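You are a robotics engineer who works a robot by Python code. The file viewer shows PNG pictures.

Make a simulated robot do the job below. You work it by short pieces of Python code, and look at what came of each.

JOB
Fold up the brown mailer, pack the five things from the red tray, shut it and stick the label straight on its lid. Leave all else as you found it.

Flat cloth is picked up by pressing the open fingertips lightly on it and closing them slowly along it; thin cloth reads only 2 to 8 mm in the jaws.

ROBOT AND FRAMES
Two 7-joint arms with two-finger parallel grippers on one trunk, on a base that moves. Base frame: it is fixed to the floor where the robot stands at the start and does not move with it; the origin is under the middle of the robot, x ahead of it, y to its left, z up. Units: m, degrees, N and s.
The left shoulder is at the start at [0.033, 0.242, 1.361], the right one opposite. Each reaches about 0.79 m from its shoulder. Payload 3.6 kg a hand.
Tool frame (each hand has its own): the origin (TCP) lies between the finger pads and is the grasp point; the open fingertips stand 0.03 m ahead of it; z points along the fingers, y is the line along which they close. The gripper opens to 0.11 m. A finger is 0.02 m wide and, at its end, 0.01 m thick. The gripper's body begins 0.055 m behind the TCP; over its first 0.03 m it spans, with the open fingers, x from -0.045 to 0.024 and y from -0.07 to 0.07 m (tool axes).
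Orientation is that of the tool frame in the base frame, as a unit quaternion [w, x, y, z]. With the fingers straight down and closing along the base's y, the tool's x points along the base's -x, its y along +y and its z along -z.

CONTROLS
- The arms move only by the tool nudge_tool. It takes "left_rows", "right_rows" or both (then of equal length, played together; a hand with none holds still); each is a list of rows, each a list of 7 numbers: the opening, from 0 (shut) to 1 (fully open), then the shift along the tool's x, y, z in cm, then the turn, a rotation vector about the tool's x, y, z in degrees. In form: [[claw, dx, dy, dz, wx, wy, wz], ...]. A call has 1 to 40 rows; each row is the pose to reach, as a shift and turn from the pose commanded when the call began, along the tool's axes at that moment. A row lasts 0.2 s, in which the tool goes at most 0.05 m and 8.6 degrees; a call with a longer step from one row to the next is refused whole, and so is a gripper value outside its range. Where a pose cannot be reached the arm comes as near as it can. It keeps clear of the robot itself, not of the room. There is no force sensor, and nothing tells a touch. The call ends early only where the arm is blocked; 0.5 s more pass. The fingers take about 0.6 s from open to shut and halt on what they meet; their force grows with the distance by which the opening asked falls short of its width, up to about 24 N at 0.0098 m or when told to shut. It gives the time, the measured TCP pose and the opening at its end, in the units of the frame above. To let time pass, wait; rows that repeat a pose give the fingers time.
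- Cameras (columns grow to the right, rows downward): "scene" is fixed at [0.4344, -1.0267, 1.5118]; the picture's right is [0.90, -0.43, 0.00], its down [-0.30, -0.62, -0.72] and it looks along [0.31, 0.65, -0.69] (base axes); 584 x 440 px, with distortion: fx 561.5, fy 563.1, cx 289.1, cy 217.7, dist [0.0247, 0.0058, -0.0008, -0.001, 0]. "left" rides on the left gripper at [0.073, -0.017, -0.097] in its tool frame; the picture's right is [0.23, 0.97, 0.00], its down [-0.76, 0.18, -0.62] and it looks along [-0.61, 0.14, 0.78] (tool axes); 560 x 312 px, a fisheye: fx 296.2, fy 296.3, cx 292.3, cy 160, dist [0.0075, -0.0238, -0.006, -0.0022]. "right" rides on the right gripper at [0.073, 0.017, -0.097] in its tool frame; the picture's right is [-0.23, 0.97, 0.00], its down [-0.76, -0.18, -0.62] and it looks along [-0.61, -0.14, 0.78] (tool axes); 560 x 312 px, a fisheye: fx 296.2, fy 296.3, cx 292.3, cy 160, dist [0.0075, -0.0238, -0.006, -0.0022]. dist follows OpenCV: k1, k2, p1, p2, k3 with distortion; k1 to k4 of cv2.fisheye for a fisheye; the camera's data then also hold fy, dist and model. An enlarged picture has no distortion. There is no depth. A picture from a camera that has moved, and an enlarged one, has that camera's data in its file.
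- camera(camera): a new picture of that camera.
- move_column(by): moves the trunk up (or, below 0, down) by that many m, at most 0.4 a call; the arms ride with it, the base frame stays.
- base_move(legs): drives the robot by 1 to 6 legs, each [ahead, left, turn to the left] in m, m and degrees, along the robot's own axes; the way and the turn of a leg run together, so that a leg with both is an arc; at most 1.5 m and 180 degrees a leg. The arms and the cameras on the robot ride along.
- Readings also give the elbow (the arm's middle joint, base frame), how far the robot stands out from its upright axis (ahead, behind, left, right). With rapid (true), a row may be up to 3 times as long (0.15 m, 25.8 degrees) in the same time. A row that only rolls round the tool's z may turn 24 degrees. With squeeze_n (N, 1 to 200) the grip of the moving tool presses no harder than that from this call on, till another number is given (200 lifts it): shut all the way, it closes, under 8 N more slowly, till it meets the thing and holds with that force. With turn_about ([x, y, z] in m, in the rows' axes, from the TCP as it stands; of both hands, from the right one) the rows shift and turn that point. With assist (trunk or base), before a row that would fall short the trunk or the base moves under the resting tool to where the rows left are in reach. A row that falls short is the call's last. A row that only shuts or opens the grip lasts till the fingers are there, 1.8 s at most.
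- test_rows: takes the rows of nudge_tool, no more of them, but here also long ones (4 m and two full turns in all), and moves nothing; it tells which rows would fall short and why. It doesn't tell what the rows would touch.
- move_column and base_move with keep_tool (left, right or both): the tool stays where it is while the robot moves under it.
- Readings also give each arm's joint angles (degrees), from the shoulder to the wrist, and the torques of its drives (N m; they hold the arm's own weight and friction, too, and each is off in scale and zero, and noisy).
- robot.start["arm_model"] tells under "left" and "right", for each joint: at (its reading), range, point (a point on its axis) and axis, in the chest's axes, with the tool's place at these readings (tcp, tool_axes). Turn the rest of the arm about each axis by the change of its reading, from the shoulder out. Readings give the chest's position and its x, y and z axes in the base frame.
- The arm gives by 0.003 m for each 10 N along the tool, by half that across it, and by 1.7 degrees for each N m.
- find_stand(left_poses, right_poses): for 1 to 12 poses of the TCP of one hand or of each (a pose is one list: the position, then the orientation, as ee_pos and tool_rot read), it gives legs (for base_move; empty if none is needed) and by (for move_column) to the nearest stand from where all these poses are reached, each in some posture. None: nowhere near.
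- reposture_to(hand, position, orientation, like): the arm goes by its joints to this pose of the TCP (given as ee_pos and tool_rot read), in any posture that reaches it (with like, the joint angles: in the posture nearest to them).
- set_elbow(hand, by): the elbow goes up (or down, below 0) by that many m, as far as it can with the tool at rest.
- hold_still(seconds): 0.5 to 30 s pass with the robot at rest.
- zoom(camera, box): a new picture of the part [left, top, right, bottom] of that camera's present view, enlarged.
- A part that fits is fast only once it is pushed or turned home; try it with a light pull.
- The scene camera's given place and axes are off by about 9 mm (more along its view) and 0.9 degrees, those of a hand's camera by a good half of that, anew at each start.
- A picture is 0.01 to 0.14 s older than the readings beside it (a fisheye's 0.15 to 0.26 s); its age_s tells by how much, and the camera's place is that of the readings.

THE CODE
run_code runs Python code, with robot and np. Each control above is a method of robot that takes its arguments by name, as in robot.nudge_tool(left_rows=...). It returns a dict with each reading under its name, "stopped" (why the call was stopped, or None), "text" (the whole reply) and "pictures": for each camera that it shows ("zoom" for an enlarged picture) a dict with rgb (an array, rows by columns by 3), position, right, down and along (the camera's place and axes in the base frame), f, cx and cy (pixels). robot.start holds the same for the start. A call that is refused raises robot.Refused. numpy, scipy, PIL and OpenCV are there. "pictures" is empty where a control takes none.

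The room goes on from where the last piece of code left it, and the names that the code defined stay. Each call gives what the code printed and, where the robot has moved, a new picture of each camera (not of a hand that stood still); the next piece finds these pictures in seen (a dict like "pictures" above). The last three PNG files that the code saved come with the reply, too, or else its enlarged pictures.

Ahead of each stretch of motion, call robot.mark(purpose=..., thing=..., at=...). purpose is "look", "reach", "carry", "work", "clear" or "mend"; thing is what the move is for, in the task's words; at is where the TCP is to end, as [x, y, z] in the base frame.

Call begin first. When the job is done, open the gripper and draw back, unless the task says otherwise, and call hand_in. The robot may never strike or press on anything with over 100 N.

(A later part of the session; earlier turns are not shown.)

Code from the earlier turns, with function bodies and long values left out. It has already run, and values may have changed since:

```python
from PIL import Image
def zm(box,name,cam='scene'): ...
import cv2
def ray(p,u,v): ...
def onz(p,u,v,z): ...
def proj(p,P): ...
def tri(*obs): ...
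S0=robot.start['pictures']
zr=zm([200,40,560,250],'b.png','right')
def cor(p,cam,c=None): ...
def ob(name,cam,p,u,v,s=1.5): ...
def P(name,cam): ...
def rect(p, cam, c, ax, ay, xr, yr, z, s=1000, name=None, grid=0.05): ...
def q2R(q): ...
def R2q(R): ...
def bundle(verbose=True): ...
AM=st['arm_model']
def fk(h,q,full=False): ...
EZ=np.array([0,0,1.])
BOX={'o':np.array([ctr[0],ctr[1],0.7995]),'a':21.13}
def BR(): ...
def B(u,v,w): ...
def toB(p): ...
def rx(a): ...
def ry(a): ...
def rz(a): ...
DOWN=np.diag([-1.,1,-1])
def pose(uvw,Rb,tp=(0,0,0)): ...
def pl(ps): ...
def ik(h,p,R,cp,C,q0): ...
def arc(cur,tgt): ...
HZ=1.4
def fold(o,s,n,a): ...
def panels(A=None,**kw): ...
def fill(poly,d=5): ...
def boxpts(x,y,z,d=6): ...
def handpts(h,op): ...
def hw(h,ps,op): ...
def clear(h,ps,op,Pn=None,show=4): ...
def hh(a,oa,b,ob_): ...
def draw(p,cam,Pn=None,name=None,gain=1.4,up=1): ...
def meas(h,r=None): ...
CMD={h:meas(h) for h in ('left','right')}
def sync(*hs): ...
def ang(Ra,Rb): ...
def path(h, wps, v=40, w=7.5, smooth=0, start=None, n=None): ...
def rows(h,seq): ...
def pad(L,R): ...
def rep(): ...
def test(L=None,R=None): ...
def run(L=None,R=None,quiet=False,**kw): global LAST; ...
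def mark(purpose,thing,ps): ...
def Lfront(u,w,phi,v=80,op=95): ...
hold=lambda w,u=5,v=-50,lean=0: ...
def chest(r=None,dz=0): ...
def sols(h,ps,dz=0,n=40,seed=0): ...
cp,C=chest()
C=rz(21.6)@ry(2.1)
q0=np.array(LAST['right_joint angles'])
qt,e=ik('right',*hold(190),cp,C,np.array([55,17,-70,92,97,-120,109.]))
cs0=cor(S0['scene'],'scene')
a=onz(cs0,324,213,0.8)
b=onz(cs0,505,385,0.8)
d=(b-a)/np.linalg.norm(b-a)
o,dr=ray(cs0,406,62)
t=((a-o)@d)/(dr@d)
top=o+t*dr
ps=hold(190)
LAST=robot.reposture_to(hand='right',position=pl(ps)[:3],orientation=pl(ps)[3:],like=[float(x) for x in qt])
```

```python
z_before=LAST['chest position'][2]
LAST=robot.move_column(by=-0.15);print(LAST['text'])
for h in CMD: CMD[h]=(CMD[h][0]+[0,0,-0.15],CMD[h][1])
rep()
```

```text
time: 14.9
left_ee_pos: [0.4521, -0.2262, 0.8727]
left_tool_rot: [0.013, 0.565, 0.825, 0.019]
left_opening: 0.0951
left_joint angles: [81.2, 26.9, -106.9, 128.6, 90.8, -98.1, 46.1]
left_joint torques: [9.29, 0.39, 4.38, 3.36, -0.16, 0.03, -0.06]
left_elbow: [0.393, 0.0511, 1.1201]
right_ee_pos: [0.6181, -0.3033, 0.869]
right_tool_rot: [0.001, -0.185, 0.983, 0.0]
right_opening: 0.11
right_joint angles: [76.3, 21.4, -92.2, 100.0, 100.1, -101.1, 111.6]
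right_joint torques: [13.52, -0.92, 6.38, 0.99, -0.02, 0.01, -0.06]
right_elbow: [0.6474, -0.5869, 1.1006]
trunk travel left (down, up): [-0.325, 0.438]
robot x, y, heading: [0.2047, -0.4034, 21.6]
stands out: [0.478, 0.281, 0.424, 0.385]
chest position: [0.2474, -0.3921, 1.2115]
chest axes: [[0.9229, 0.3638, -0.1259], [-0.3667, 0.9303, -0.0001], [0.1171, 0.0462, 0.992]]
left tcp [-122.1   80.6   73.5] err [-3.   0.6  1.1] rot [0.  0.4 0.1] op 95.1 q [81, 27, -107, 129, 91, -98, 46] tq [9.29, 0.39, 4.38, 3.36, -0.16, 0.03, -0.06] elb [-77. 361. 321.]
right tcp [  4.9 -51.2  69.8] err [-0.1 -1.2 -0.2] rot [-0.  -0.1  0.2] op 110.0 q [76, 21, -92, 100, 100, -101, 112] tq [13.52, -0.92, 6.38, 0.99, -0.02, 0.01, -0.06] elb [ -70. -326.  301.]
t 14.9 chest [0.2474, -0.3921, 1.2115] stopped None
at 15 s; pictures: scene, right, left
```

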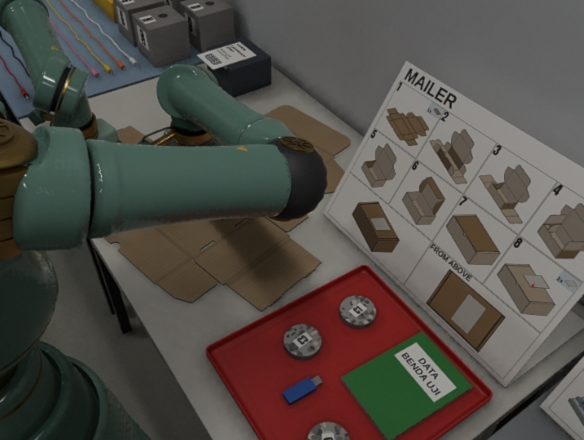

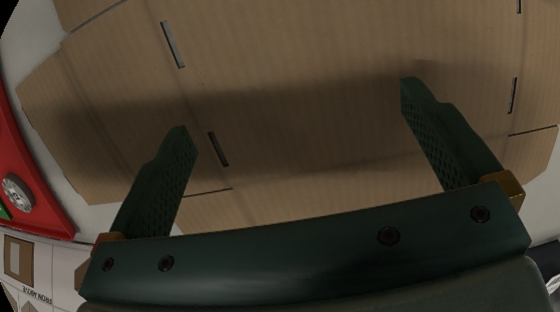

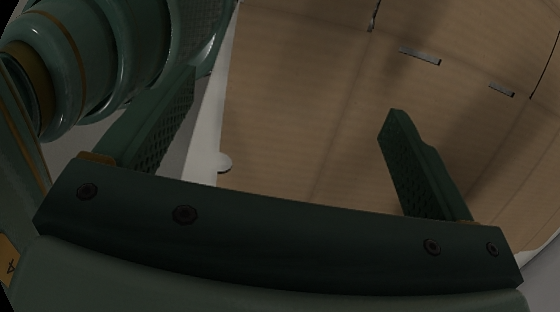

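```python
CMD['left']=(CMD['left'][0]+BR()@np.array([-2.4,1.3,0.7])/1000,CMD['left'][1])
CMD['right']=(CMD['right'][0]+BR()@np.array([-0.8,-0.4,-0.2])/1000,CMD['right'][1])
S2=dict(seen)
zA=zm([150,0,330,190],'a.png','left');draw(zA,'left',name='b.png')
draw(S2['right'],'right',name='c.png',up=2);
print([toB(onz(cor(S0['scene'],'scene'),u,v,0.7992)) for u,v in ((30,125),(110,268),(210,436))])
```

```text
[array([-77.8842, 431.4569,   0.    ]), array([-184.6802,  -34.0551,    0.    ]), array([-253.9401, -371.3541,    0.    ])]
at 15 s; pictures: a.png, b.png, c.png
```

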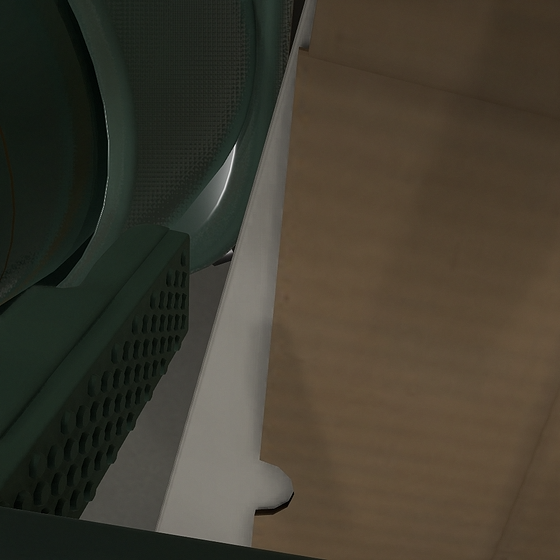

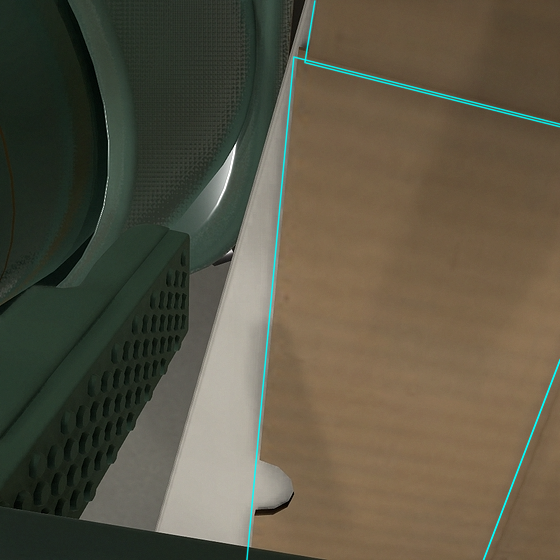

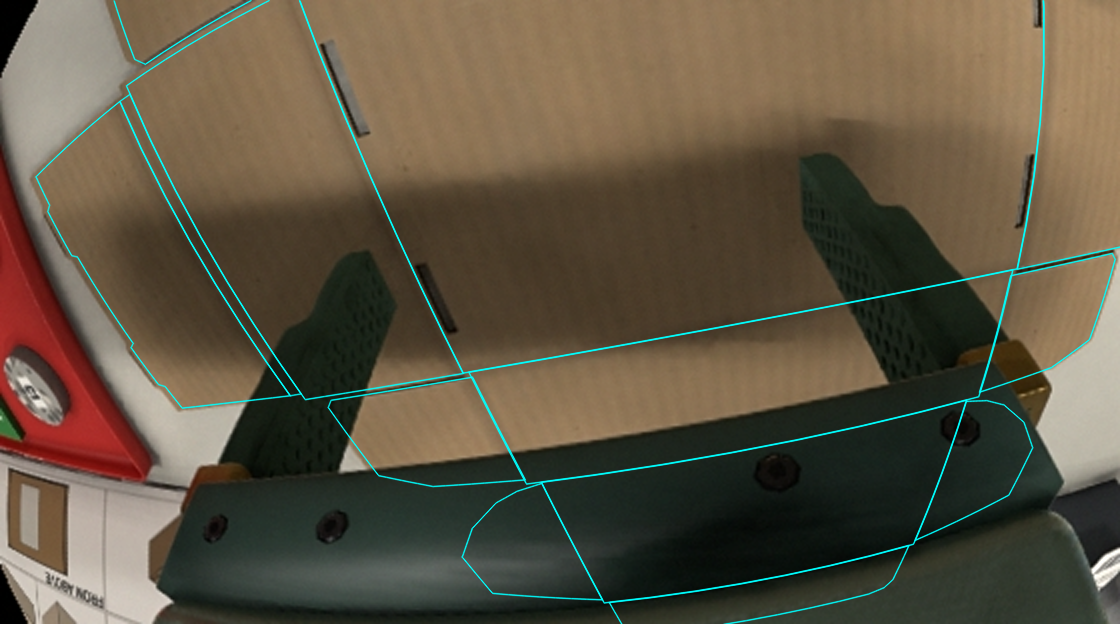

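```python
c=cor(zA,'left')
print([toB(onz(c,u,v,0.7992)).round(1) for u,v in ((290,50),(228,270),(158,530))])
print([toB(onz(c,u,v,0.8019)).round(1) for u,v in ((299,49),(277,280),(260,459),(255,511))])
```

```text
[array([-154.7,  115.7,    0. ]), array([-164.6,   65.9,    0. ]), array([-181.8,  -25.6,    0. ])]
[array([-152.7,  116.8,    2.7]), array([-152.6,   67.1,    2.7]), array([-152.5,   11.3,    2.7]), array([-152.5,   -9.2,    2.7])]
at 15 s; pictures: none, as the robot has not moved
```

```python
def Lfront(u,w,phi,v=73,op=95): return pose((u,v,w),ry(-phi)@rz(-90)@DOWN,(0,-op/2,30))
Lh=path('left',[(Lfront(-158,10,3.5),95,20),(Lfront(-158,-0.3,3.5),95,5)])
Rh=path('right',[(hold(10),80,20),(hold(-0.8),80,5)])
print(hh(Lh[-1][:2],95,Rh[-1][:2],80))
mark('reach','base and front wall of the mailer',Lfront(-158,0,3.5))
run(Lh,Rh,squeeze_n=200);
```

```text
39.0
left tcp [-110.6   71.1   32.3] err [ 1.8 -1.9 -0.2] rot [0.  0.2 0.1] op 94.4 q [76, 25, -108, 122, 84, -95, 42] tq [7.96, 0.83, 3.82, 3.79, 0.09, 0.28, -0.21] elb [-83. 351. 294.]
right tcp [  5.3 -49.4  32.8] err [0.3 0.6 3.6] rot [-0.  -0.1  0.2] op 79.9 q [72, 20, -93, 96, 94, -98, 108] tq [10.17, 0.41, 2.5, 1.34, 0.18, -0.05, 0.02] elb [ -76. -322.  281.]
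t 16.0 chest [0.2469, -0.3923, 1.2117] stopped None
at 16 s; pictures: scene, right, left
```

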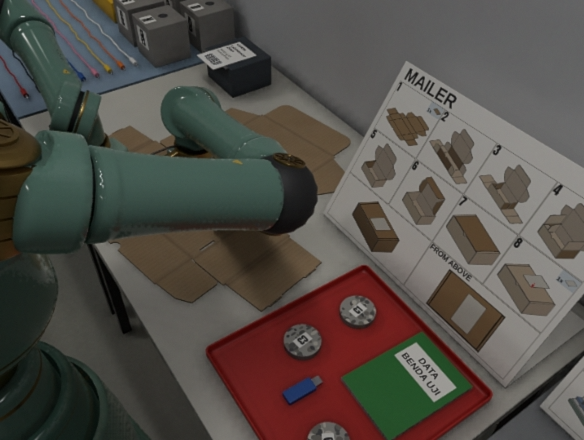

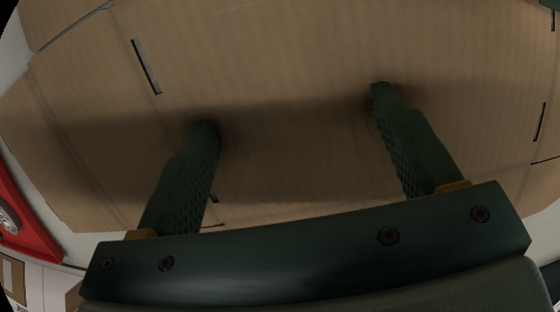

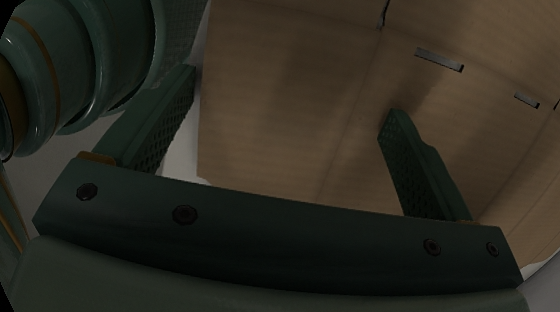

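```python
zA=zm([150,40,240,130],'a.png','left');c=cor(zA,'left')
p,R=meas('left');print([toB(p+R@[sx*0.01,-0.0472,0.03]) for sx in (1,-1)], proj(c,[p+R@[sx*0.0098,-0.0484,0.0292] for sx in (1,-1)]))
```

```text
[array([-155.9937,   81.0867,   -0.3636]), array([-155.9744,   61.0867,   -0.3779])] [[295.3963 204.4667]
 [294.1673 402.9124]]
at 16 s; pictures: a.png
```

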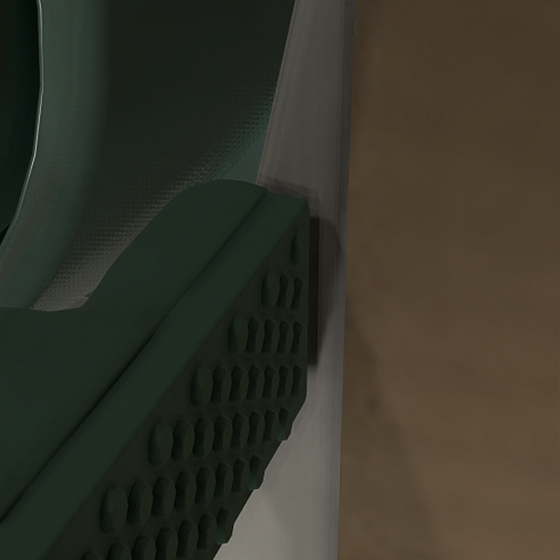

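```python
def farc(th,r,phi,du=-1.5):
    t=np.radians(th);return Lfront(-77.5+du-r*np.cos(t),-0.6+76.3*np.sin(t)*min(1,r/70),phi)
Lh=path('left',[(Lfront(-156,-0.9,3.5),95,3),(Lfront(-152.7,-0.9,3.5),95,3)]+[(farc(th,r,ph),95,vv) for th,r,ph,vv in ((3,73.3,3.5,3),(8,72.8,5,6),(16,72.3,9,6))])
print(len(Lh));mark('work','front wall of the mailer',Lh[-1])
run(Lh,squeeze_n=4);
```

```text
7
left tcp [-104.8   72.    56.1] err [ 1.5 -1.  -1.4] rot [ 0.1  0.3 -0. ] op 95.1 q [79, 25, -108, 126, 83, -99, 48] tq [9.86, 0.1, 4.65, 3.56, -0.16, 0.04, -0.08] elb [-79. 350. 310.]
right tcp [  5.5 -49.3  32.8] err [0.5 0.7 3.6] rot [-0.  -0.1  0.2] op 79.8 q [72, 20, -93, 96, 95, -98, 108] tq [10.05, 0.27, 2.83, 0.59, 0.0, -0.08, -0.07] elb [ -76. -322.  281.]
t 17.7 chest [0.2473, -0.3922, 1.2114] stopped None
at 18 s; pictures: scene, left
```

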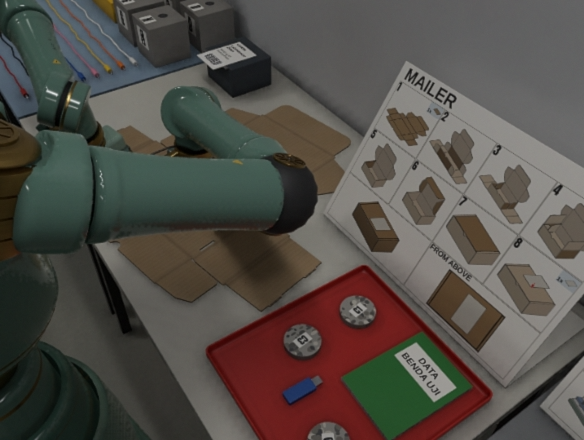

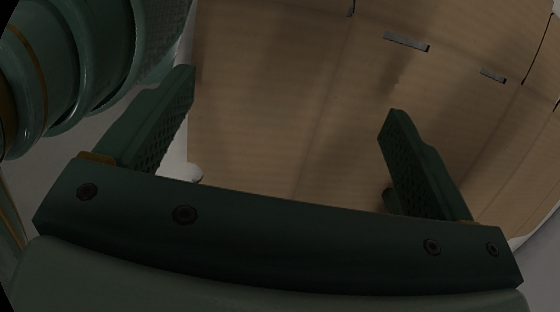

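```python
S3=dict(seen)
pr_=robot.camera(camera='right')['pictures']['right']
draw(pr_,'right',name='a.png',up=2)
zA=zm([150,20,290,190],'b.png','left');draw(zA,'left',name='b.png')
zB=zm([100,220,240,320],'c.png');draw(zB,'scene',name='c.png');
```

```text
at 18 s; pictures: a.png, b.png, c.png
```

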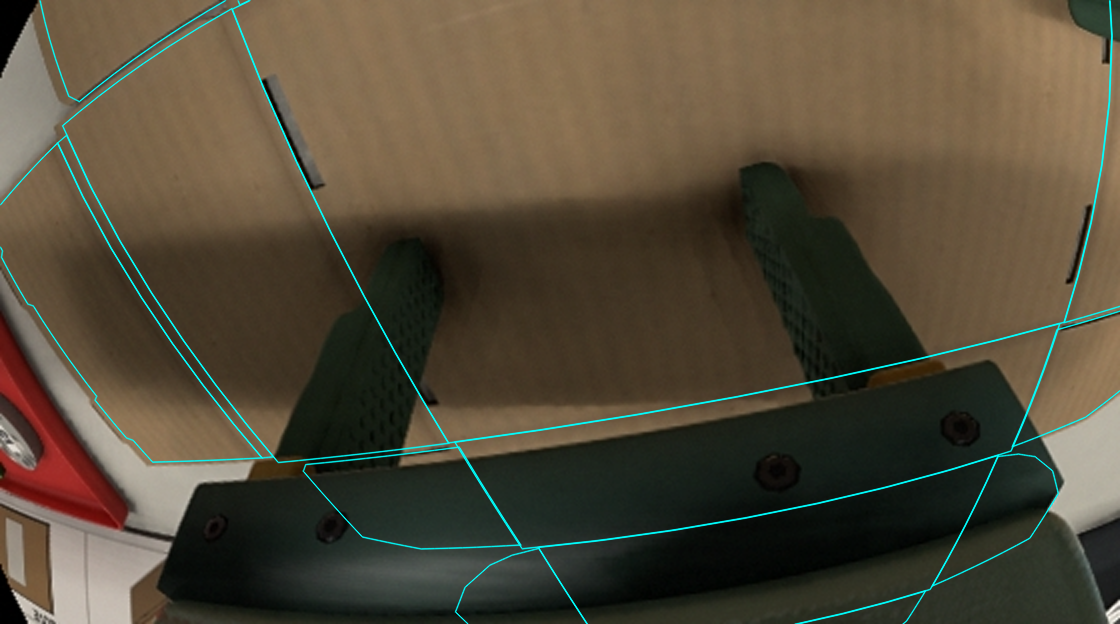

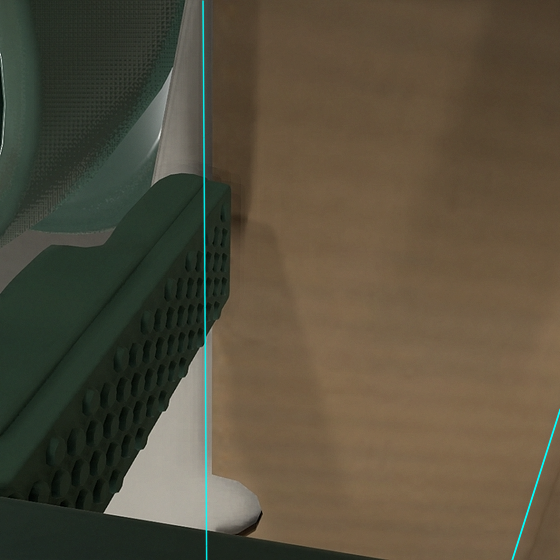

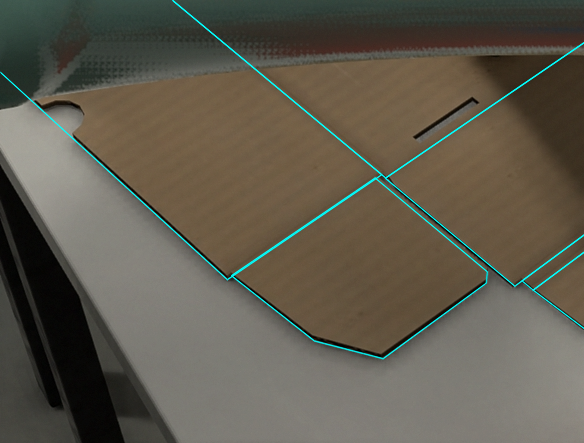

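```python
def shift(a,b,box):
    l,t,r_,bt=box;g=lambda im:cv2.GaussianBlur(cv2.cvtColor(im,cv2.COLOR_RGB2GRAY).astype(np.float32),(0,0),0.8)
    M=np.array([[1,0,l],[0,1,t]],np.float32);cc,M=cv2.findTransformECC(g(a)[t:bt,l:r_],g(b),M,cv2.MOTION_TRANSLATION,(3,100,1e-6));return M[:,2]-[l,t],cc
for bx in ((165,270,225,308),(240,280,290,315),(295,245,328,280),(260,98,310,125),(330,125,356,160)):
    d,cc=shift(S2['scene']['rgb'],S3['scene']['rgb'],bx);u,v=(bx[0]+bx[2])/2,(bx[1]+bx[3])/2
    a=toB(onz(cs0,u,v,0.802));print(a.round(),(toB(onz(cs0,u+d[0],v+d[1],0.802))-a).round(2),round(cc,3))
```

```text
[-115. -170.    3.] [-0.88 -0.11  0.  ] 0.994
[ -48. -263.    3.] [-0.92  0.34  0.  ] 0.971
[  58. -266.    3.] [0.36 0.23 0.  ] 0.984
[349.  80.   3.] [ 0.08 -0.97  0.  ] 0.979
[353. -88.   3.] [ 0.07 -0.26  0.  ] 0.997
at 18 s; pictures: none, as the robot has not moved
```

```python
HIST=[]
def keep():
    HIST.append((dict(LAST),));return dict(LAST['pictures'])
Lh=path('left',[(Lfront(-158,8,2.5),95,12),(Lfront(-158,-1.6,2.5),95,5)])
Lh+=path('left',[(Lfront(-150.8,-1.6,2.5),95,2.5)],start=Lh[-1])
mark('mend','front wall of the mailer',Lh[-1])
run(Lh,squeeze_n=4)
zA=zm([150,40,240,130],'a.png','left')
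pr2=robot.camera(camera='right')['pictures']['right']
for bx in ((120,30,175,105),(520,85,556,130),(500,150,556,180)): print(shift(pr_['rgb'],pr2['rgb'],bx))
```

```text
left tcp [-105.7   73.1   30.5] err [-1.1  0.1  0.1] rot [ 0.   0.8 -0.1] op 95.6 q [76, 25, -107, 120, 86, -94, 39] tq [10.49, 0.89, 4.76, 1.02, -1.76, -0.4, -0.04] elb [-85. 352. 294.]
right tcp [  5.4 -49.4  32.8] err [0.4 0.6 3.6] rot [-0.  -0.2  0.2] op 79.8 q [72, 20, -93, 96, 94, -98, 108] tq [9.3, 0.11, 2.89, 1.05, 0.26, 0.14, -0.08] elb [ -76. -322.  281.]
t 19.4 chest [0.2466, -0.3927, 1.2126] stopped None
(array([-0.104 ,  0.0726]), 0.9982088634857263)
(array([ 0.1163, -0.8282]), 0.9699585018224008)
(array([-0.1981, -0.0623]), 0.9957141045288718)
at 19 s; pictures: scene, left, a.png
```

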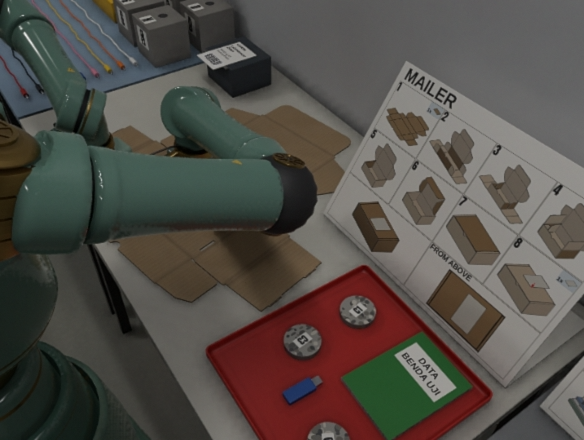

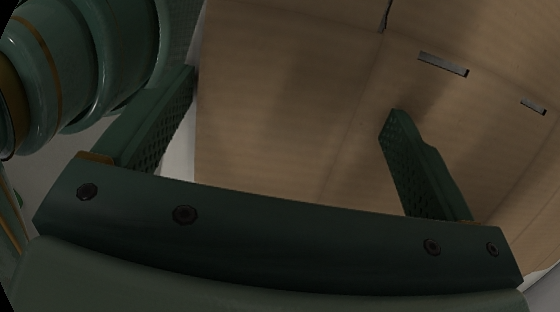

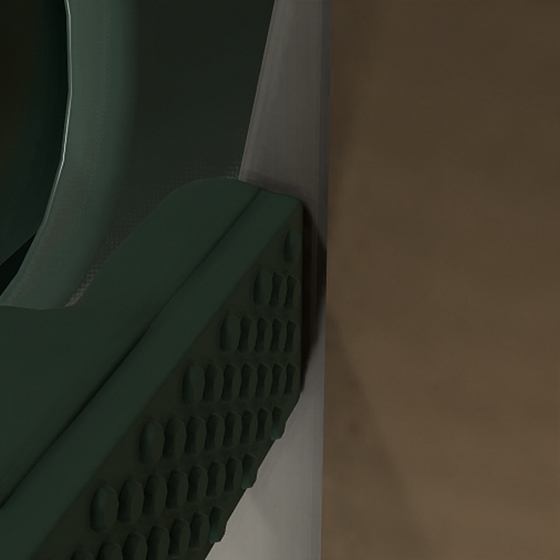

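```python
Lh=path('left',[(Lfront(-150.5,-0.1,2.5),95,1)])
mark('work','front wall of the mailer',Lh[-1])
run(Lh)
zA=zm([150,40,240,130],'a.png','left')
pr2=robot.camera(camera='right')['pictures']['right']
for bx in ((120,30,175,105),(520,85,556,130),(500,150,556,180)): print(shift(pr_['rgb'],pr2['rgb'],bx))
```

```text
left tcp [-105.5   72.7   32.2] err [-1.1 -0.3  0.3] rot [ 0.1  0.8 -0.1] op 96.1 q [76, 25, -107, 120, 86, -94, 39] tq [11.92, 1.41, 5.66, 2.35, -1.26, -0.39, -0.07] elb [-84. 349. 295.]
right tcp [  5.4 -49.4  32.8] err [0.4 0.6 3.6] rot [-0.  -0.2  0.2] op 79.8 q [72, 20, -93, 96, 94, -98, 108] tq [10.07, 0.01, 2.74, 1.12, 0.23, -0.1, -0.01] elb [ -76. -322.  281.]
t 19.9 chest [0.2471, -0.3926, 1.2126] stopped None
(array([-0.0498,  0.077 ]), 0.9984596195437447)
(array([ 0.1376, -0.8698]), 0.9717609838602058)
(array([-0.1416, -0.0485]), 0.9970654003055017)
at 20 s; pictures: scene, a.png
```

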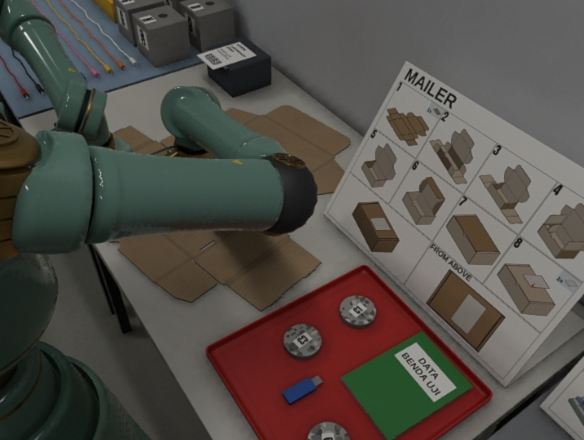

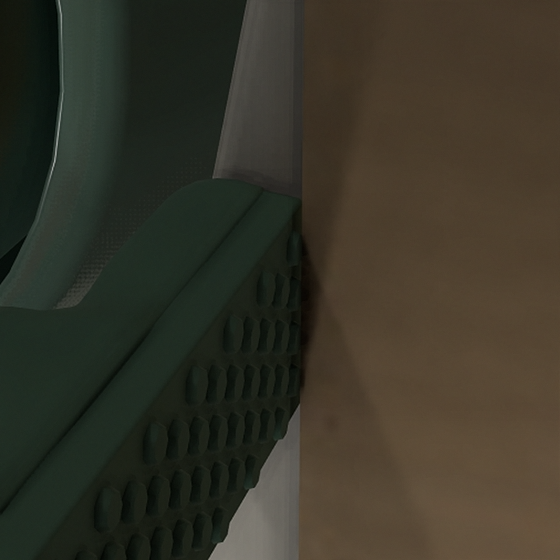

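```python
Lh=path('left',[(farc(th,r,ph),95,vv) for th,r,ph,vv in ((3,71.2,2.5,2.5),(8,70.8,4,5),(16,70.3,8,6))])
Lh+=[Lh[-1]]
mark('work','front wall of the mailer',Lh[-1])
run(Lh);
```

```text
left tcp [-101.7   73.6   57.3] err [2.  0.6 0.6] rot [-0.   0.3  0.2] op 94.9 q [80, 25, -108, 126, 84, -98, 46] tq [9.31, 0.41, 4.82, 3.21, -0.17, 0.03, -0.08] elb [-76. 353. 312.]
right tcp [  7.  -50.4  33.8] err [ 2.  -0.4  4.6] rot [ 0.1 -0.2 -0. ] op 79.8 q [72, 20, -93, 96, 94, -98, 108] tq [9.74, -0.03, 2.35, 1.4, 0.22, -0.07, -0.12] elb [ -76. -322.  281.]
t 21.7 chest [0.2489, -0.3914, 1.2111] stopped None
at 22 s; pictures: scene, left
```

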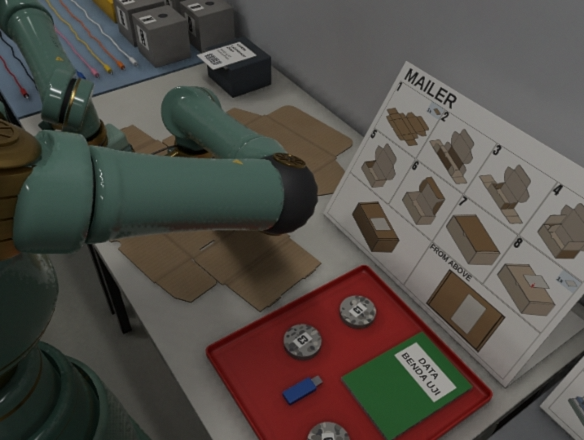

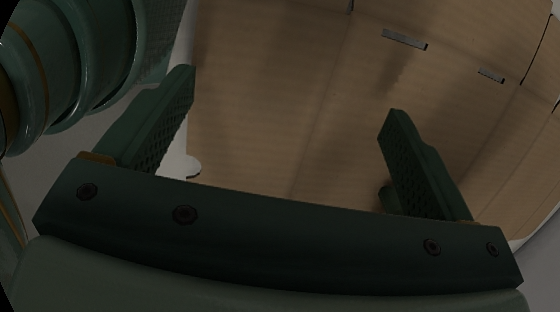

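```python
Rh=path('right',[(hold(-0.8,u=-22),80,6)])
Lh=path('left',[(Lfront(-186,22,16),95,14),(Lfront(-188,-14,20),95,14)],smooth=0.7)
Lh+=[Lh[-1]]
Lh,Rh=pad(Lh,Rh)
print(len(Lh),min(hh(a[:2],a[2],b[:2],b[2]) for a,b in zip(Lh,Rh)));t=test(Lh,Rh)
```

```text
7 39.0
left hand would fall short: row 4, 5, 6, 7 (row 4: the arm would meet the robot's body; short by 0.009 m and 2.0 degrees; the last pose is in reach with the trunk moved by 0.05 m; with assist the robot looks for a place from which the rows are in reach)
at 22 s; pictures: scene
```

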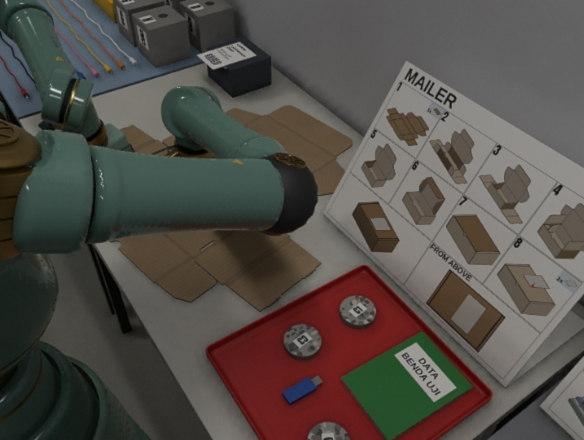

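```python
def Lfront(u,w,phi,v=90,op=95): return pose((u,v,w),ry(-phi)@rz(-90)@DOWN,(0,-op/2,30))
for phi in (10,13):
    Lh=path('left',[(Lfront(-181,22,phi),95,14),(Lfront(-183,-16,phi),95,14)],smooth=0.7)
    L2=path('left',[(Lfront(-170,-15,phi),95),(Lfront(-160,15,phi+5),95),(Lfront(-140,35,phi+10),95),(Lfront(-110,50,25),95),(Lfront(-70,48,25),95)],start=Lh[-1],v=15)
    t=test(Lh+L2,Rh)
```

```text
every row is in reach
every row is in reach
at 22 s; pictures: scene
```

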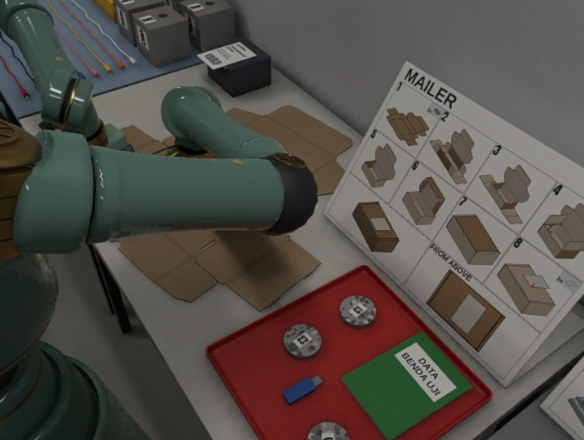

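```python
Rh=path('right',[(hold(-0.8,u=-20),80,6)])
Lh=path('left',[(Lfront(-182,22,13),95,14),(Lfront(-184,-16,13),95,14)],smooth=0.7);Lh+=[Lh[-1]]
mark('mend','mailer, drawn over the table edge',Rh[-1])
run(Lh,Rh,squeeze_n=200)
zA=zm([130,20,270,190],'a.png','left')
for bx in ((165,270,225,308),(330,125,356,160)): pass
zB=zm([100,190,340,330],'b.png');zC=zm([190,90,370,200],'c.png')
```

```text
left tcp [-142.2   89.1   25.8] err [ 2.2 -0.9  1.9] rot [-0.2  0.2  0.1] op 94.9 q [74, 26, -116, 131, 70, -102, 57] tq [8.6, 0.32, 3.78, 4.06, -0.26, 0.07, -0.13] elb [-92. 356. 281.]
right tcp [-16.8 -48.9  34.3] err [3.2 1.1 5.1] rot [ 0.  -0.5  0.2] op 79.8 q [72, 22, -94, 101, 93, -98, 113] tq [7.62, -0.5, 1.56, 1.84, 1.06, 0.11, 0.07] elb [ -81. -325.  276.]
t 23.9 chest [0.2492, -0.3911, 1.2111] stopped None
at 24 s; pictures: scene, right, left, a.png, b.png, c.png
```

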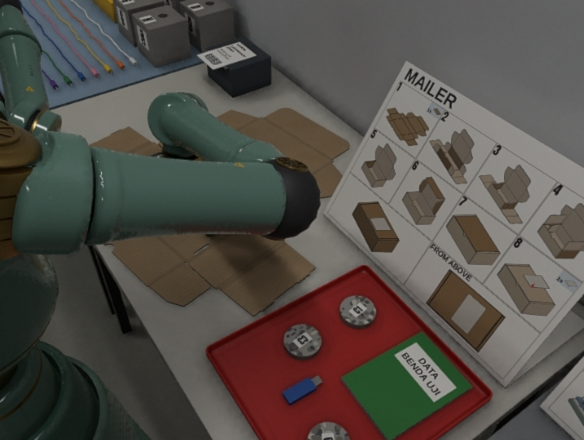

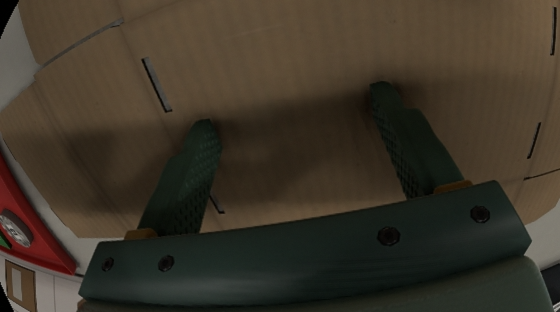

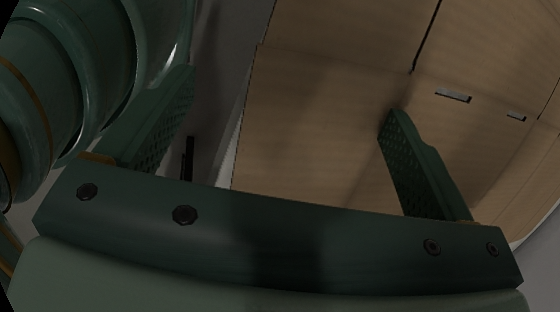

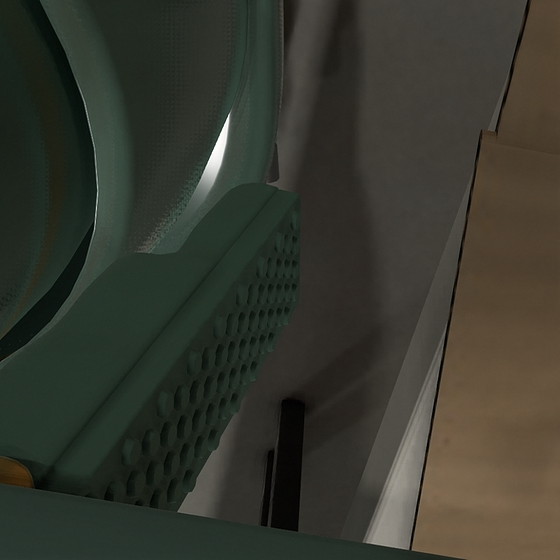

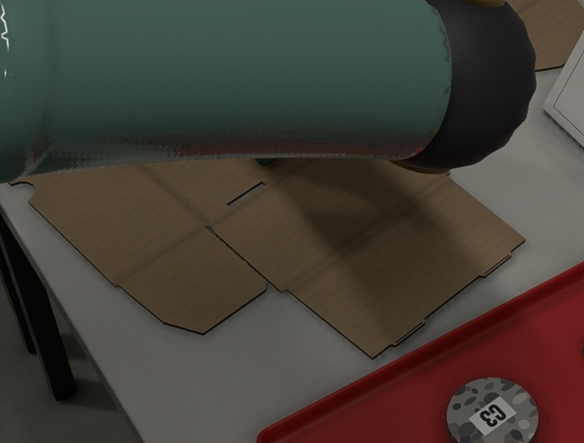

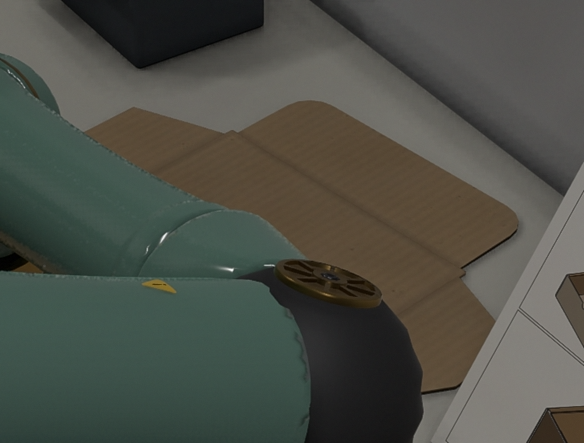

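```python
MP={'RIf':(-70.6,-277.6),'RIb':(70.6,-277.6),'ROf':(-77.8,-196.4),'ROb':(77.8,-196.4),'FtR':(-153.6,-115.5),'FtL':(-153.6,115.2),'FRa':(-135.8,-187.4),'FLa':(-135.8,187.4),'lFL':(302.6,106.5),'lFR':(303.5,-108),'wingL1':(272.8,176.1),'LIf':(-70.6,277.6),'LIb':(70.6,277.6),'LOf':(-77.8,196.4),'LOb':(77.8,196.4),'bFL':(-78,117),'bFR':(-78,-117),'bBL':(78,117),'bBR':(78,-117)}
def fitflat(obs,apply=False):
    a=np.array([MP[o[0]] if isinstance(o[0],str) else o[0] for o in obs],float);b=np.array([toB(onz(cor(o[1],o[2]),o[3],o[4],0.802))[:2] for o in obs])
    ma,mb=a.mean(0),b.mean(0);H=(a-ma).T@(b-mb);th=np.degrees(np.arctan2(H[0,1]-H[1,0],H[0,0]+H[1,1]));R=rz(th)[:2,:2];t=mb-R@ma
    print('shift',t.round(1),'turn',round(th,2),'res',(b-(a@R.T+t)).round(1).tolist())
    if apply: BOX['o']=B(t[0],t[1],0);BOX['a']+=th
BOX0=dict(BOX)
fitflat([('RIf',zB,'scene',373,357),('RIb',zB,'scene',525,240),('ROf',zB,'scene',283,292),('FtR',zB,'scene',117,286),('FRa',zB,'scene',203,332),('lFL',zC,'scene',233,130),('lFR',zC,'scene',466,271),('wingL1',zC,'scene',132,107),('FtL',zA,'left',483,130)])
c=cor(zA,'left');print([toB(onz(c,u,v,0.802)).round(1) for u,v in ((483,130),(448,340),(414,550))],[toB(onz(c,u,v,0.799)).round(1) for u,v in ((440,360),(372,540))])
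```

```text
shift [-8.7  0.4] turn -1.16 res [[-0.2, 0.3], [-1.2, -0.2], [-0.5, -0.9], [-0.1, -1.6], [-0.1, 0.7], [1.2, 0.5], [0.8, 0.7], [-0.9, -0.0], [0.9, 0.5]]
[array([-159.1,  119.2,    2.8]), array([-159.6,   85.7,    2.8]), array([-160.1,   36.9,    2.8])] [array([-159.9,   79.8,   -0.2]), array([-168.1,   36.6,   -0.2])]
at 24 s; pictures: none, as the robot has not moved
```

```python
fitflat([('RIf',zB,'scene',373,357),('RIb',zB,'scene',525,240),('ROf',zB,'scene',283,292),('FtR',zB,'scene',117,286),('FRa',zB,'scene',203,332),('lFL',zC,'scene',233,130),('lFR',zC,'scene',466,271),('wingL1',zC,'scene',132,107),('FtL',zA,'left',483,130)],True)
def Lf(th,r,phi,d=10,v=105,op=95):
    t=np.radians(th);return pose((-78.3-r*np.cos(t),v,1.4+r*np.sin(t)),ry(-phi)@rz(-90)@DOWN,(0,-op/2,30-d))
Lh=path('left',[(Lf(0,81,4),95,10),(Lf(0,73.2,4),95,4)])
Lh+=[Lh[-1]]
Lh+=path('left',[(Lf(th,r,ph),95,vv) for th,r,ph,vv in ((6,73,4.5,8),(12,72.8,7,10),(20,72.6,11,10),(28,72.3,16,10),(35,72,20,10))],start=Lh[-1])
Lh+=[Lh[-1]]
test(Lh);print(len(Lh))
mark('work','front wall of the mailer',Lh[-1])
run(Lh,squeeze_n=4);
```

```text
shift [-8.7  0.4] turn -1.16 res [[-0.2, 0.3], [-1.2, -0.2], [-0.5, -0.9], [-0.1, -1.6], [-0.1, 0.7], [1.2, 0.5], [0.8, 0.7], [-0.9, -0.0], [0.9, 0.5]]
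every row is in reach
13
left tcp [-99.4 103.1  78.9] err [ 0.1 -1.9  1.2] rot [ 0.   0.2 -0.1] op 94.9 q [82, 30, -114, 137, 73, -106, 57] tq [8.42, 0.44, 4.06, 3.32, -0.32, -0.07, -0.13] elb [-85. 374. 325.]
right tcp [ -9.  -50.6  35.3] err [ 1.2 -0.   6.1] rot [-0.1 -0.1 -0. ] op 79.9 q [72, 22, -94, 101, 94, -98, 113] tq [9.69, -0.15, 3.05, 0.8, -0.14, 0.1, -0.1] elb [ -65. -329.  278.]
t 26.8 chest [0.2487, -0.3915, 1.2111] stopped None
at 27 s; pictures: scene, left
```

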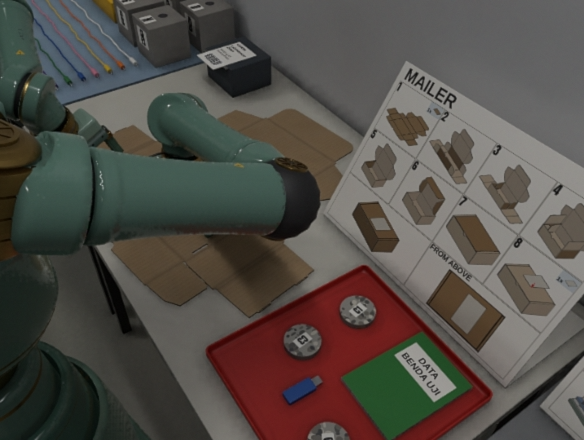

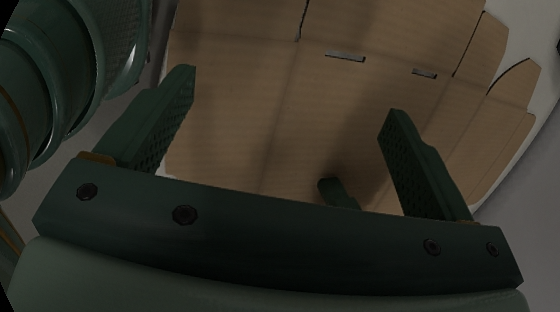

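```python
zB=zm([100,190,340,330],'b.png');draw(zB,'scene',name='a.png')
draw(seen['left'],'left',name='b.png',up=2)
pr3=robot.camera(camera='right')['pictures']['right'];draw(pr3,'right',name='c.png',up=2);print(LAST['text'])
```

```text
time: 26.8
left_ee_pos: [0.4582, -0.1972, 0.8781]
left_tool_rot: [0.099, 0.566, 0.806, 0.141]
left_opening: 0.0949
left_joint angles: [82.2, 29.9, -113.8, 137.3, 72.7, -105.6, 57.1]
left_joint torques: [8.42, 0.44, 4.06, 3.32, -0.32, -0.07, -0.13]
left_elbow: [0.379, 0.0628, 1.1244]
right_ee_pos: [0.5956, -0.3108, 0.8345]
right_tool_rot: [0.001, -0.183, 0.983, -0.001]
right_opening: 0.0799
right_joint angles: [71.6, 21.5, -94.4, 101.3, 93.6, -98.2, 113.0]
right_joint torques: [9.69, -0.15, 3.05, 0.8, -0.14, 0.1, -0.1]
right_elbow: [0.638, -0.5913, 1.0775]
left joints allow a turn about the tool's z of: [250.0, -120.0]
trunk travel left (down, up): [-0.325, 0.438]
robot x, y, heading: [0.2048, -0.4034, 21.6]
stands out: [0.454, 0.281, 0.444, 0.386]
chest position: [0.2487, -0.3915, 1.2111]
chest axes: [[0.9229, 0.3638, -0.1258], [-0.3667, 0.9303, 0.0], [0.117, 0.0461, 0.9921]]
at 27 s; pictures: a.png, b.png, c.png
```

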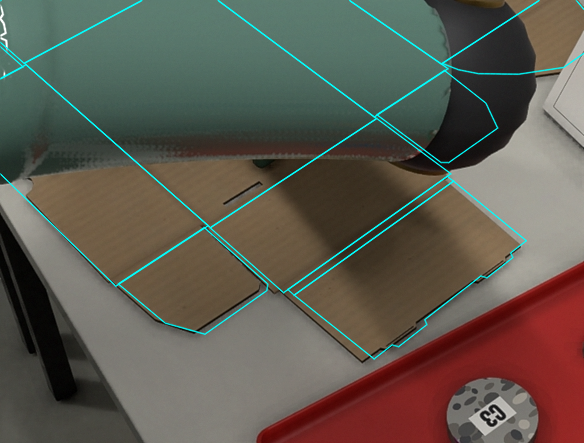

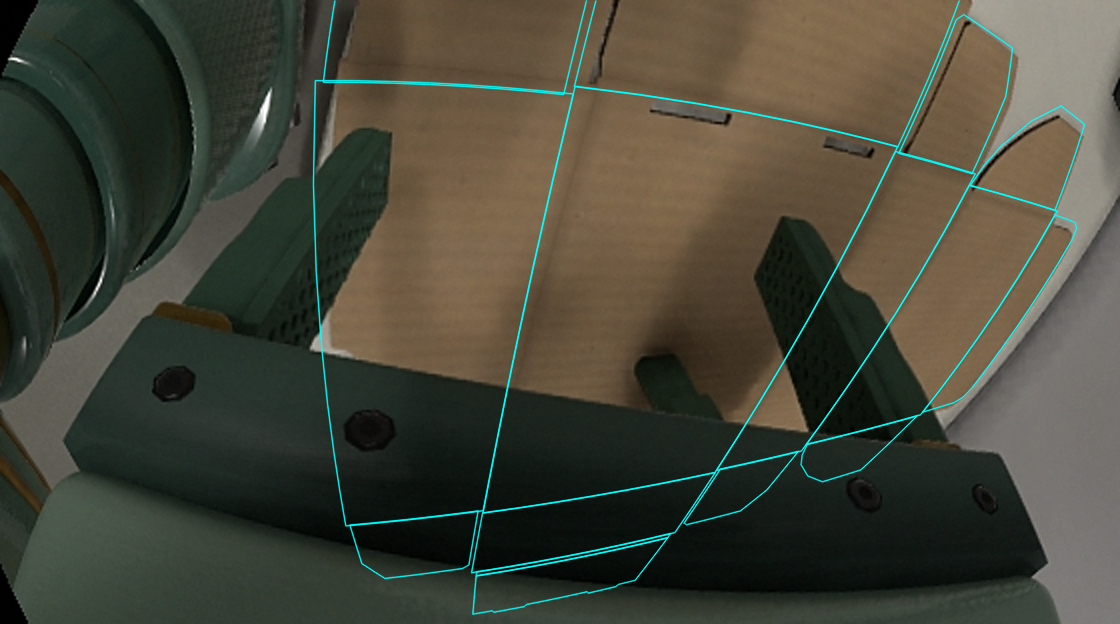

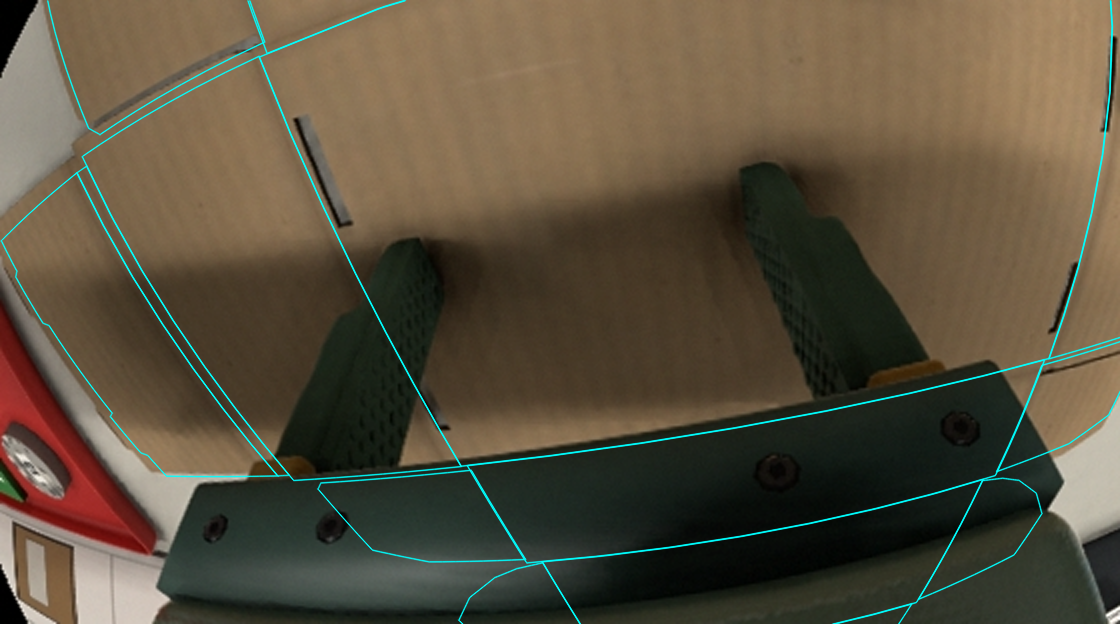

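```python
zA=zm([130,0,330,190],'a.png','left');zC=zm([190,90,370,200],'c.png');Image.fromarray(zB['rgb']).save('b.png')
zLab=robot.zoom(camera='scene',box=[180,20,300,110])['pictures']['zoom']
cl=cor(zLab,'scene');cr=cor(zr,'right')
for n,a,b in (('labFR',(161,243),(462,449)),('labFL',(82,174),(536,440))): print(n,tri((cl,*a),(cr,*b)))
print('foot',[onz(cl,u,v,0.799) for u,v in ((256,378),(444,316),(135,272))])
```

```text
labFR (array([0.7689, 0.061 , 0.87  ]), [0.002, 0.002])
labFL (array([0.7546, 0.132 , 0.8735]), [0.0011, 0.0011])
foot [array([0.8057, 0.0477, 0.799 ]), array([0.9106, 0.0631, 0.799 ]), array([0.7846, 0.1632, 0.799 ])]
at 27 s; pictures: a.png, c.png, b.png
```

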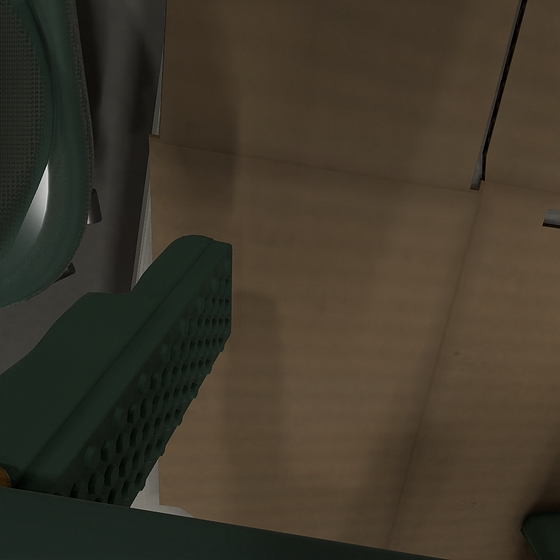

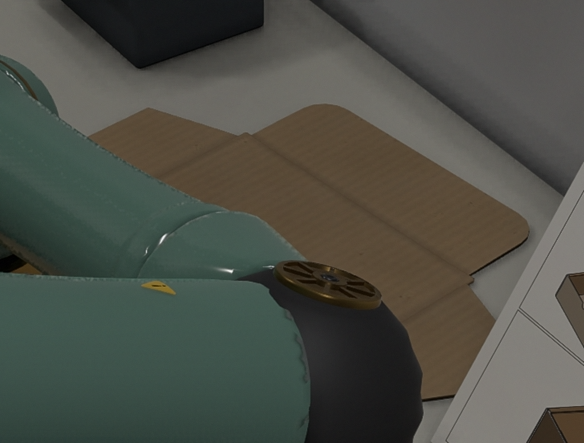

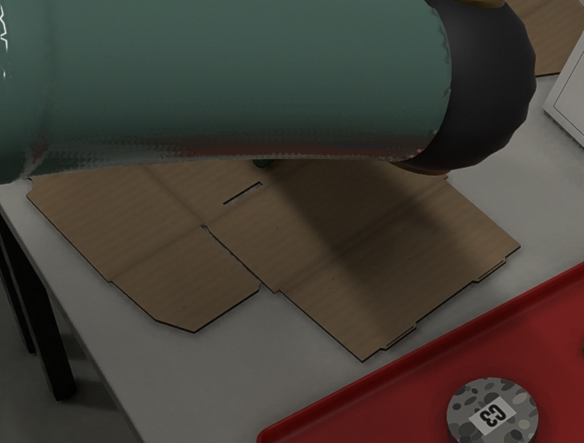

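```python
fitflat([('RIf',zB,'scene',362,360),('RIb',zB,'scene',520,246),('ROf',zB,'scene',275,292),('FtR',zB,'scene',108,282),('FRa',zB,'scene',194,330),('lFL',zC,'scene',245,133),('lFR',zC,'scene',474,281),('wingL1',zC,'scene',148,108),('FtL',zA,'left',149,135),('bFL',zA,'left',478,186)],True)
print(BOX)
LABW=[np.array(x) for x in ([0.7689,0.061,0.871],[0.7565,0.131,0.871])]
DISP=np.array([[0.8057,0.0477],[0.9106,0.0631],[0.893,0.178],[0.788,0.163]])
def obst():
    d={'disp':np.array([toB([x,y,0.87]) for x,y in DISP]),'label':np.array([toB(x) for x in (LABW[0],LABW[1],LABW[1]+[0.1,0.016,0],LABW[0]+[0.1,0.016,0])])}
    a,b,t_=np.array([0.8213,-0.3843,0.8]),np.array([0.8936,-0.7977,0.8]),np.array([0.9678,-0.3586,1.0605])
    d['sheet']=np.array([toB(x) for x in (a,b,b+t_-a,t_)]);return d
print(obst())
def PN(**kw):
    d=panels(**kw);d.update(obst());return d
def earpose(K,eps,gam=18,e0=18,s0=45):
    o,s,n=fold(np.array([77.5,0,HZ]),np.array([1.,0,0]),EZ,K);V=np.array([0,1.,0])
    oe,e,m_=fold(o+114.5*V,V,n,eps);g=np.radians(gam)
    z=-(np.cos(g)*e+np.sin(g)*s);y=m_;x=np.cross(y,z)
    return pose(oe+e0*e+s0*s,np.stack([x,y,z],1),(0,0,30))
def Lear(th,r,phi,d=1.4,u=110,op=95):
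    t=np.radians(th);return pose((u,114.5+r*np.cos(t),1.4+r*np.sin(t)),rx(-phi)@rz(180)@DOWN,(0,-op/2,30-d))
H2=lambda w,u=0:hold(w,u=u,v=-35,lean=33)
for K,eps in ((0,55),(20,50),(45,30),(70,12),(90,0),(115,-3),(125,-3)):
    ps=earpose(K,eps);Pn=PN(K=K,eKL=eps);Pe={k:v for k,v in Pn.items() if k!='eKL'}
    print(K,eps,hh(ps,3,H2(6),100),clear('left',ps,3,Pe,4),[x for x in clear('right',H2(8),100,Pn,12) if x[1]=='body'][:2])
print(clear('left',earpose(0,55),95,PN(eKL=55)),clear('left',Lear(0,77,3.5),95,PN(),6))
```

```text
shift [1.8 0.8] turn -1.85 res [[0.4, 0.2], [-0.4, -0.2], [0.2, -0.7], [-0.5, -0.5], [0.9, 0.7], [-0.4, 1.2], [-1.2, -0.6], [-1.0, -0.6], [1.1, 0.4], [0.8, -0.1]]
{'o': array([ 0.5882, -0.2587,  0.7992]), 'a': np.float64(18.124101143394427)}
{'disp': array([[302.0162, 223.5842,  70.8   ],
       [406.5021, 205.5882,  70.8   ],
       [425.518 , 320.2624,  70.8   ],
       [321.0615, 338.6696,  70.8   ]]), 'label': array([[271.1793, 247.6719,  71.8   ],
       [281.1699, 318.0562,  71.8   ],
       [381.1856, 302.1548,  71.8   ],
       [371.195 , 231.7705,  71.8   ]]), 'sheet': array([[ 182.4572, -191.8349,    0.8   ],
       [ 122.5712, -607.2148,    0.8   ],
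       [ 269.7972, -628.3626,  261.3   ],
       [ 329.6833, -212.9827,  261.3   ]])}
0 55 140.1 [(7.0, 'f-', 'table'), (13.3, 'f-', 'K'), (13.4, 'f+', 'K'), (14.5, 'f+', 'table')] [(48.6, 'body', 'F'), (51.4, 'body', 'table')]
20 50 135.6 [(13.3, 'f-', 'K'), (13.4, 'f+', 'K'), (21.8, 'f-', 'table'), (28.4, 'f-', 'wL')] [(48.6, 'body', 'F'), (51.4, 'body', 'table')]
45 30 132.8 [(13.2, 'f+', 'K'), (13.2, 'f-', 'K'), (26.9, 'f-', 'table'), (28.0, 'f-', 'wL')] [(48.6, 'body', 'F'), (51.4, 'body', 'table')]
70 12 129.8 [(13.1, 'f-', 'K'), (13.2, 'f+', 'K'), (27.0, 'body', 'table'), (27.7, 'f-', 'wL')] [(48.6, 'body', 'F'), (51.4, 'body', 'table')]
90 0 124.9 [(13.1, 'f+', 'K'), (13.1, 'f-', 'K'), (27.7, 'f+', 'wL'), (27.7, 'f-', 'wL')] [(48.6, 'body', 'F'), (51.4, 'body', 'table')]
115 -3 113.2 [(13.1, 'f+', 'K'), (13.1, 'f-', 'K'), (14.3, 'body', 'L2'), (17.0, 'body', 'table')] [(34.3, 'body', 'lid'), (41.8, 'body', 'tuck')]
125 -3 109.5 [(7.2, 'body', 'L2'), (9.9, 'body', 'table'), (13.1, 'f+', 'K'), (13.1, 'f-', 'K')] [(0.3, 'body', 'tuck'), (3.3, 'body', 'lid')]
[(-19.4, 'f-', 'table'), (27.3, 'body', 'eKL'), (28.6, 'body', 'label'), (35.3, 'f-', 'L')] [(-0.6, 'f-', 'table'), (2.8, 'f-', 'eKL'), (3.0, 'f+', 'K'), (5.8, 'f+', 'table'), (17.0, 'f+', 'eKL'), (20.9, 'f-', 'L')]
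at 27 s; pictures: none, as the robot has not moved
```

```python
def Lear(th,r,phi,d=2.4,u=110,op=95):
    t=np.radians(th);return pose((u,114.5+r*np.cos(t),1.4+r*np.sin(t)),rx(-phi)@rz(180)@DOWN,(0,-op/2,30-d))
def up(ps,mm): return ps[0]+np.array([0,0,mm/1000]),ps[1]
Lh=path('left',[(up(Lear(0,80,3.5),35),95),(up(Lear(0,79,3.5),8),95,14),(Lear(0,79,3.5),95,5)],w=8,smooth=0.6)
Lh+=[Lh[-1]]
Rh=path('right',[(up(CMD['right'],14),80,14),(H2(22),100),(H2(11),100,8),(H2(2.7),100,4)],smooth=0.5)
Lh,Rh=pad(Lh,Rh)
print(len(Lh),min(hh(a[:2],a[2],b[:2],b[2]) for a,b in zip(Lh,Rh)),[clear('left',a[:2],a[2],PN(),1) for a in Lh[::3]]);t=test(Lh,Rh)
```

```text
17 46.0 [[(27.0, 'f-', 'F')], [(27.2, 'f-', 'eFL')], [(28.3, 'f-', 'L')], [(29.7, 'f-', 'L')], [(22.5, 'f-', 'eKL')], [(-1.6, 'f-', 'table')]]
every row is in reach
at 27 s; pictures: scene
```

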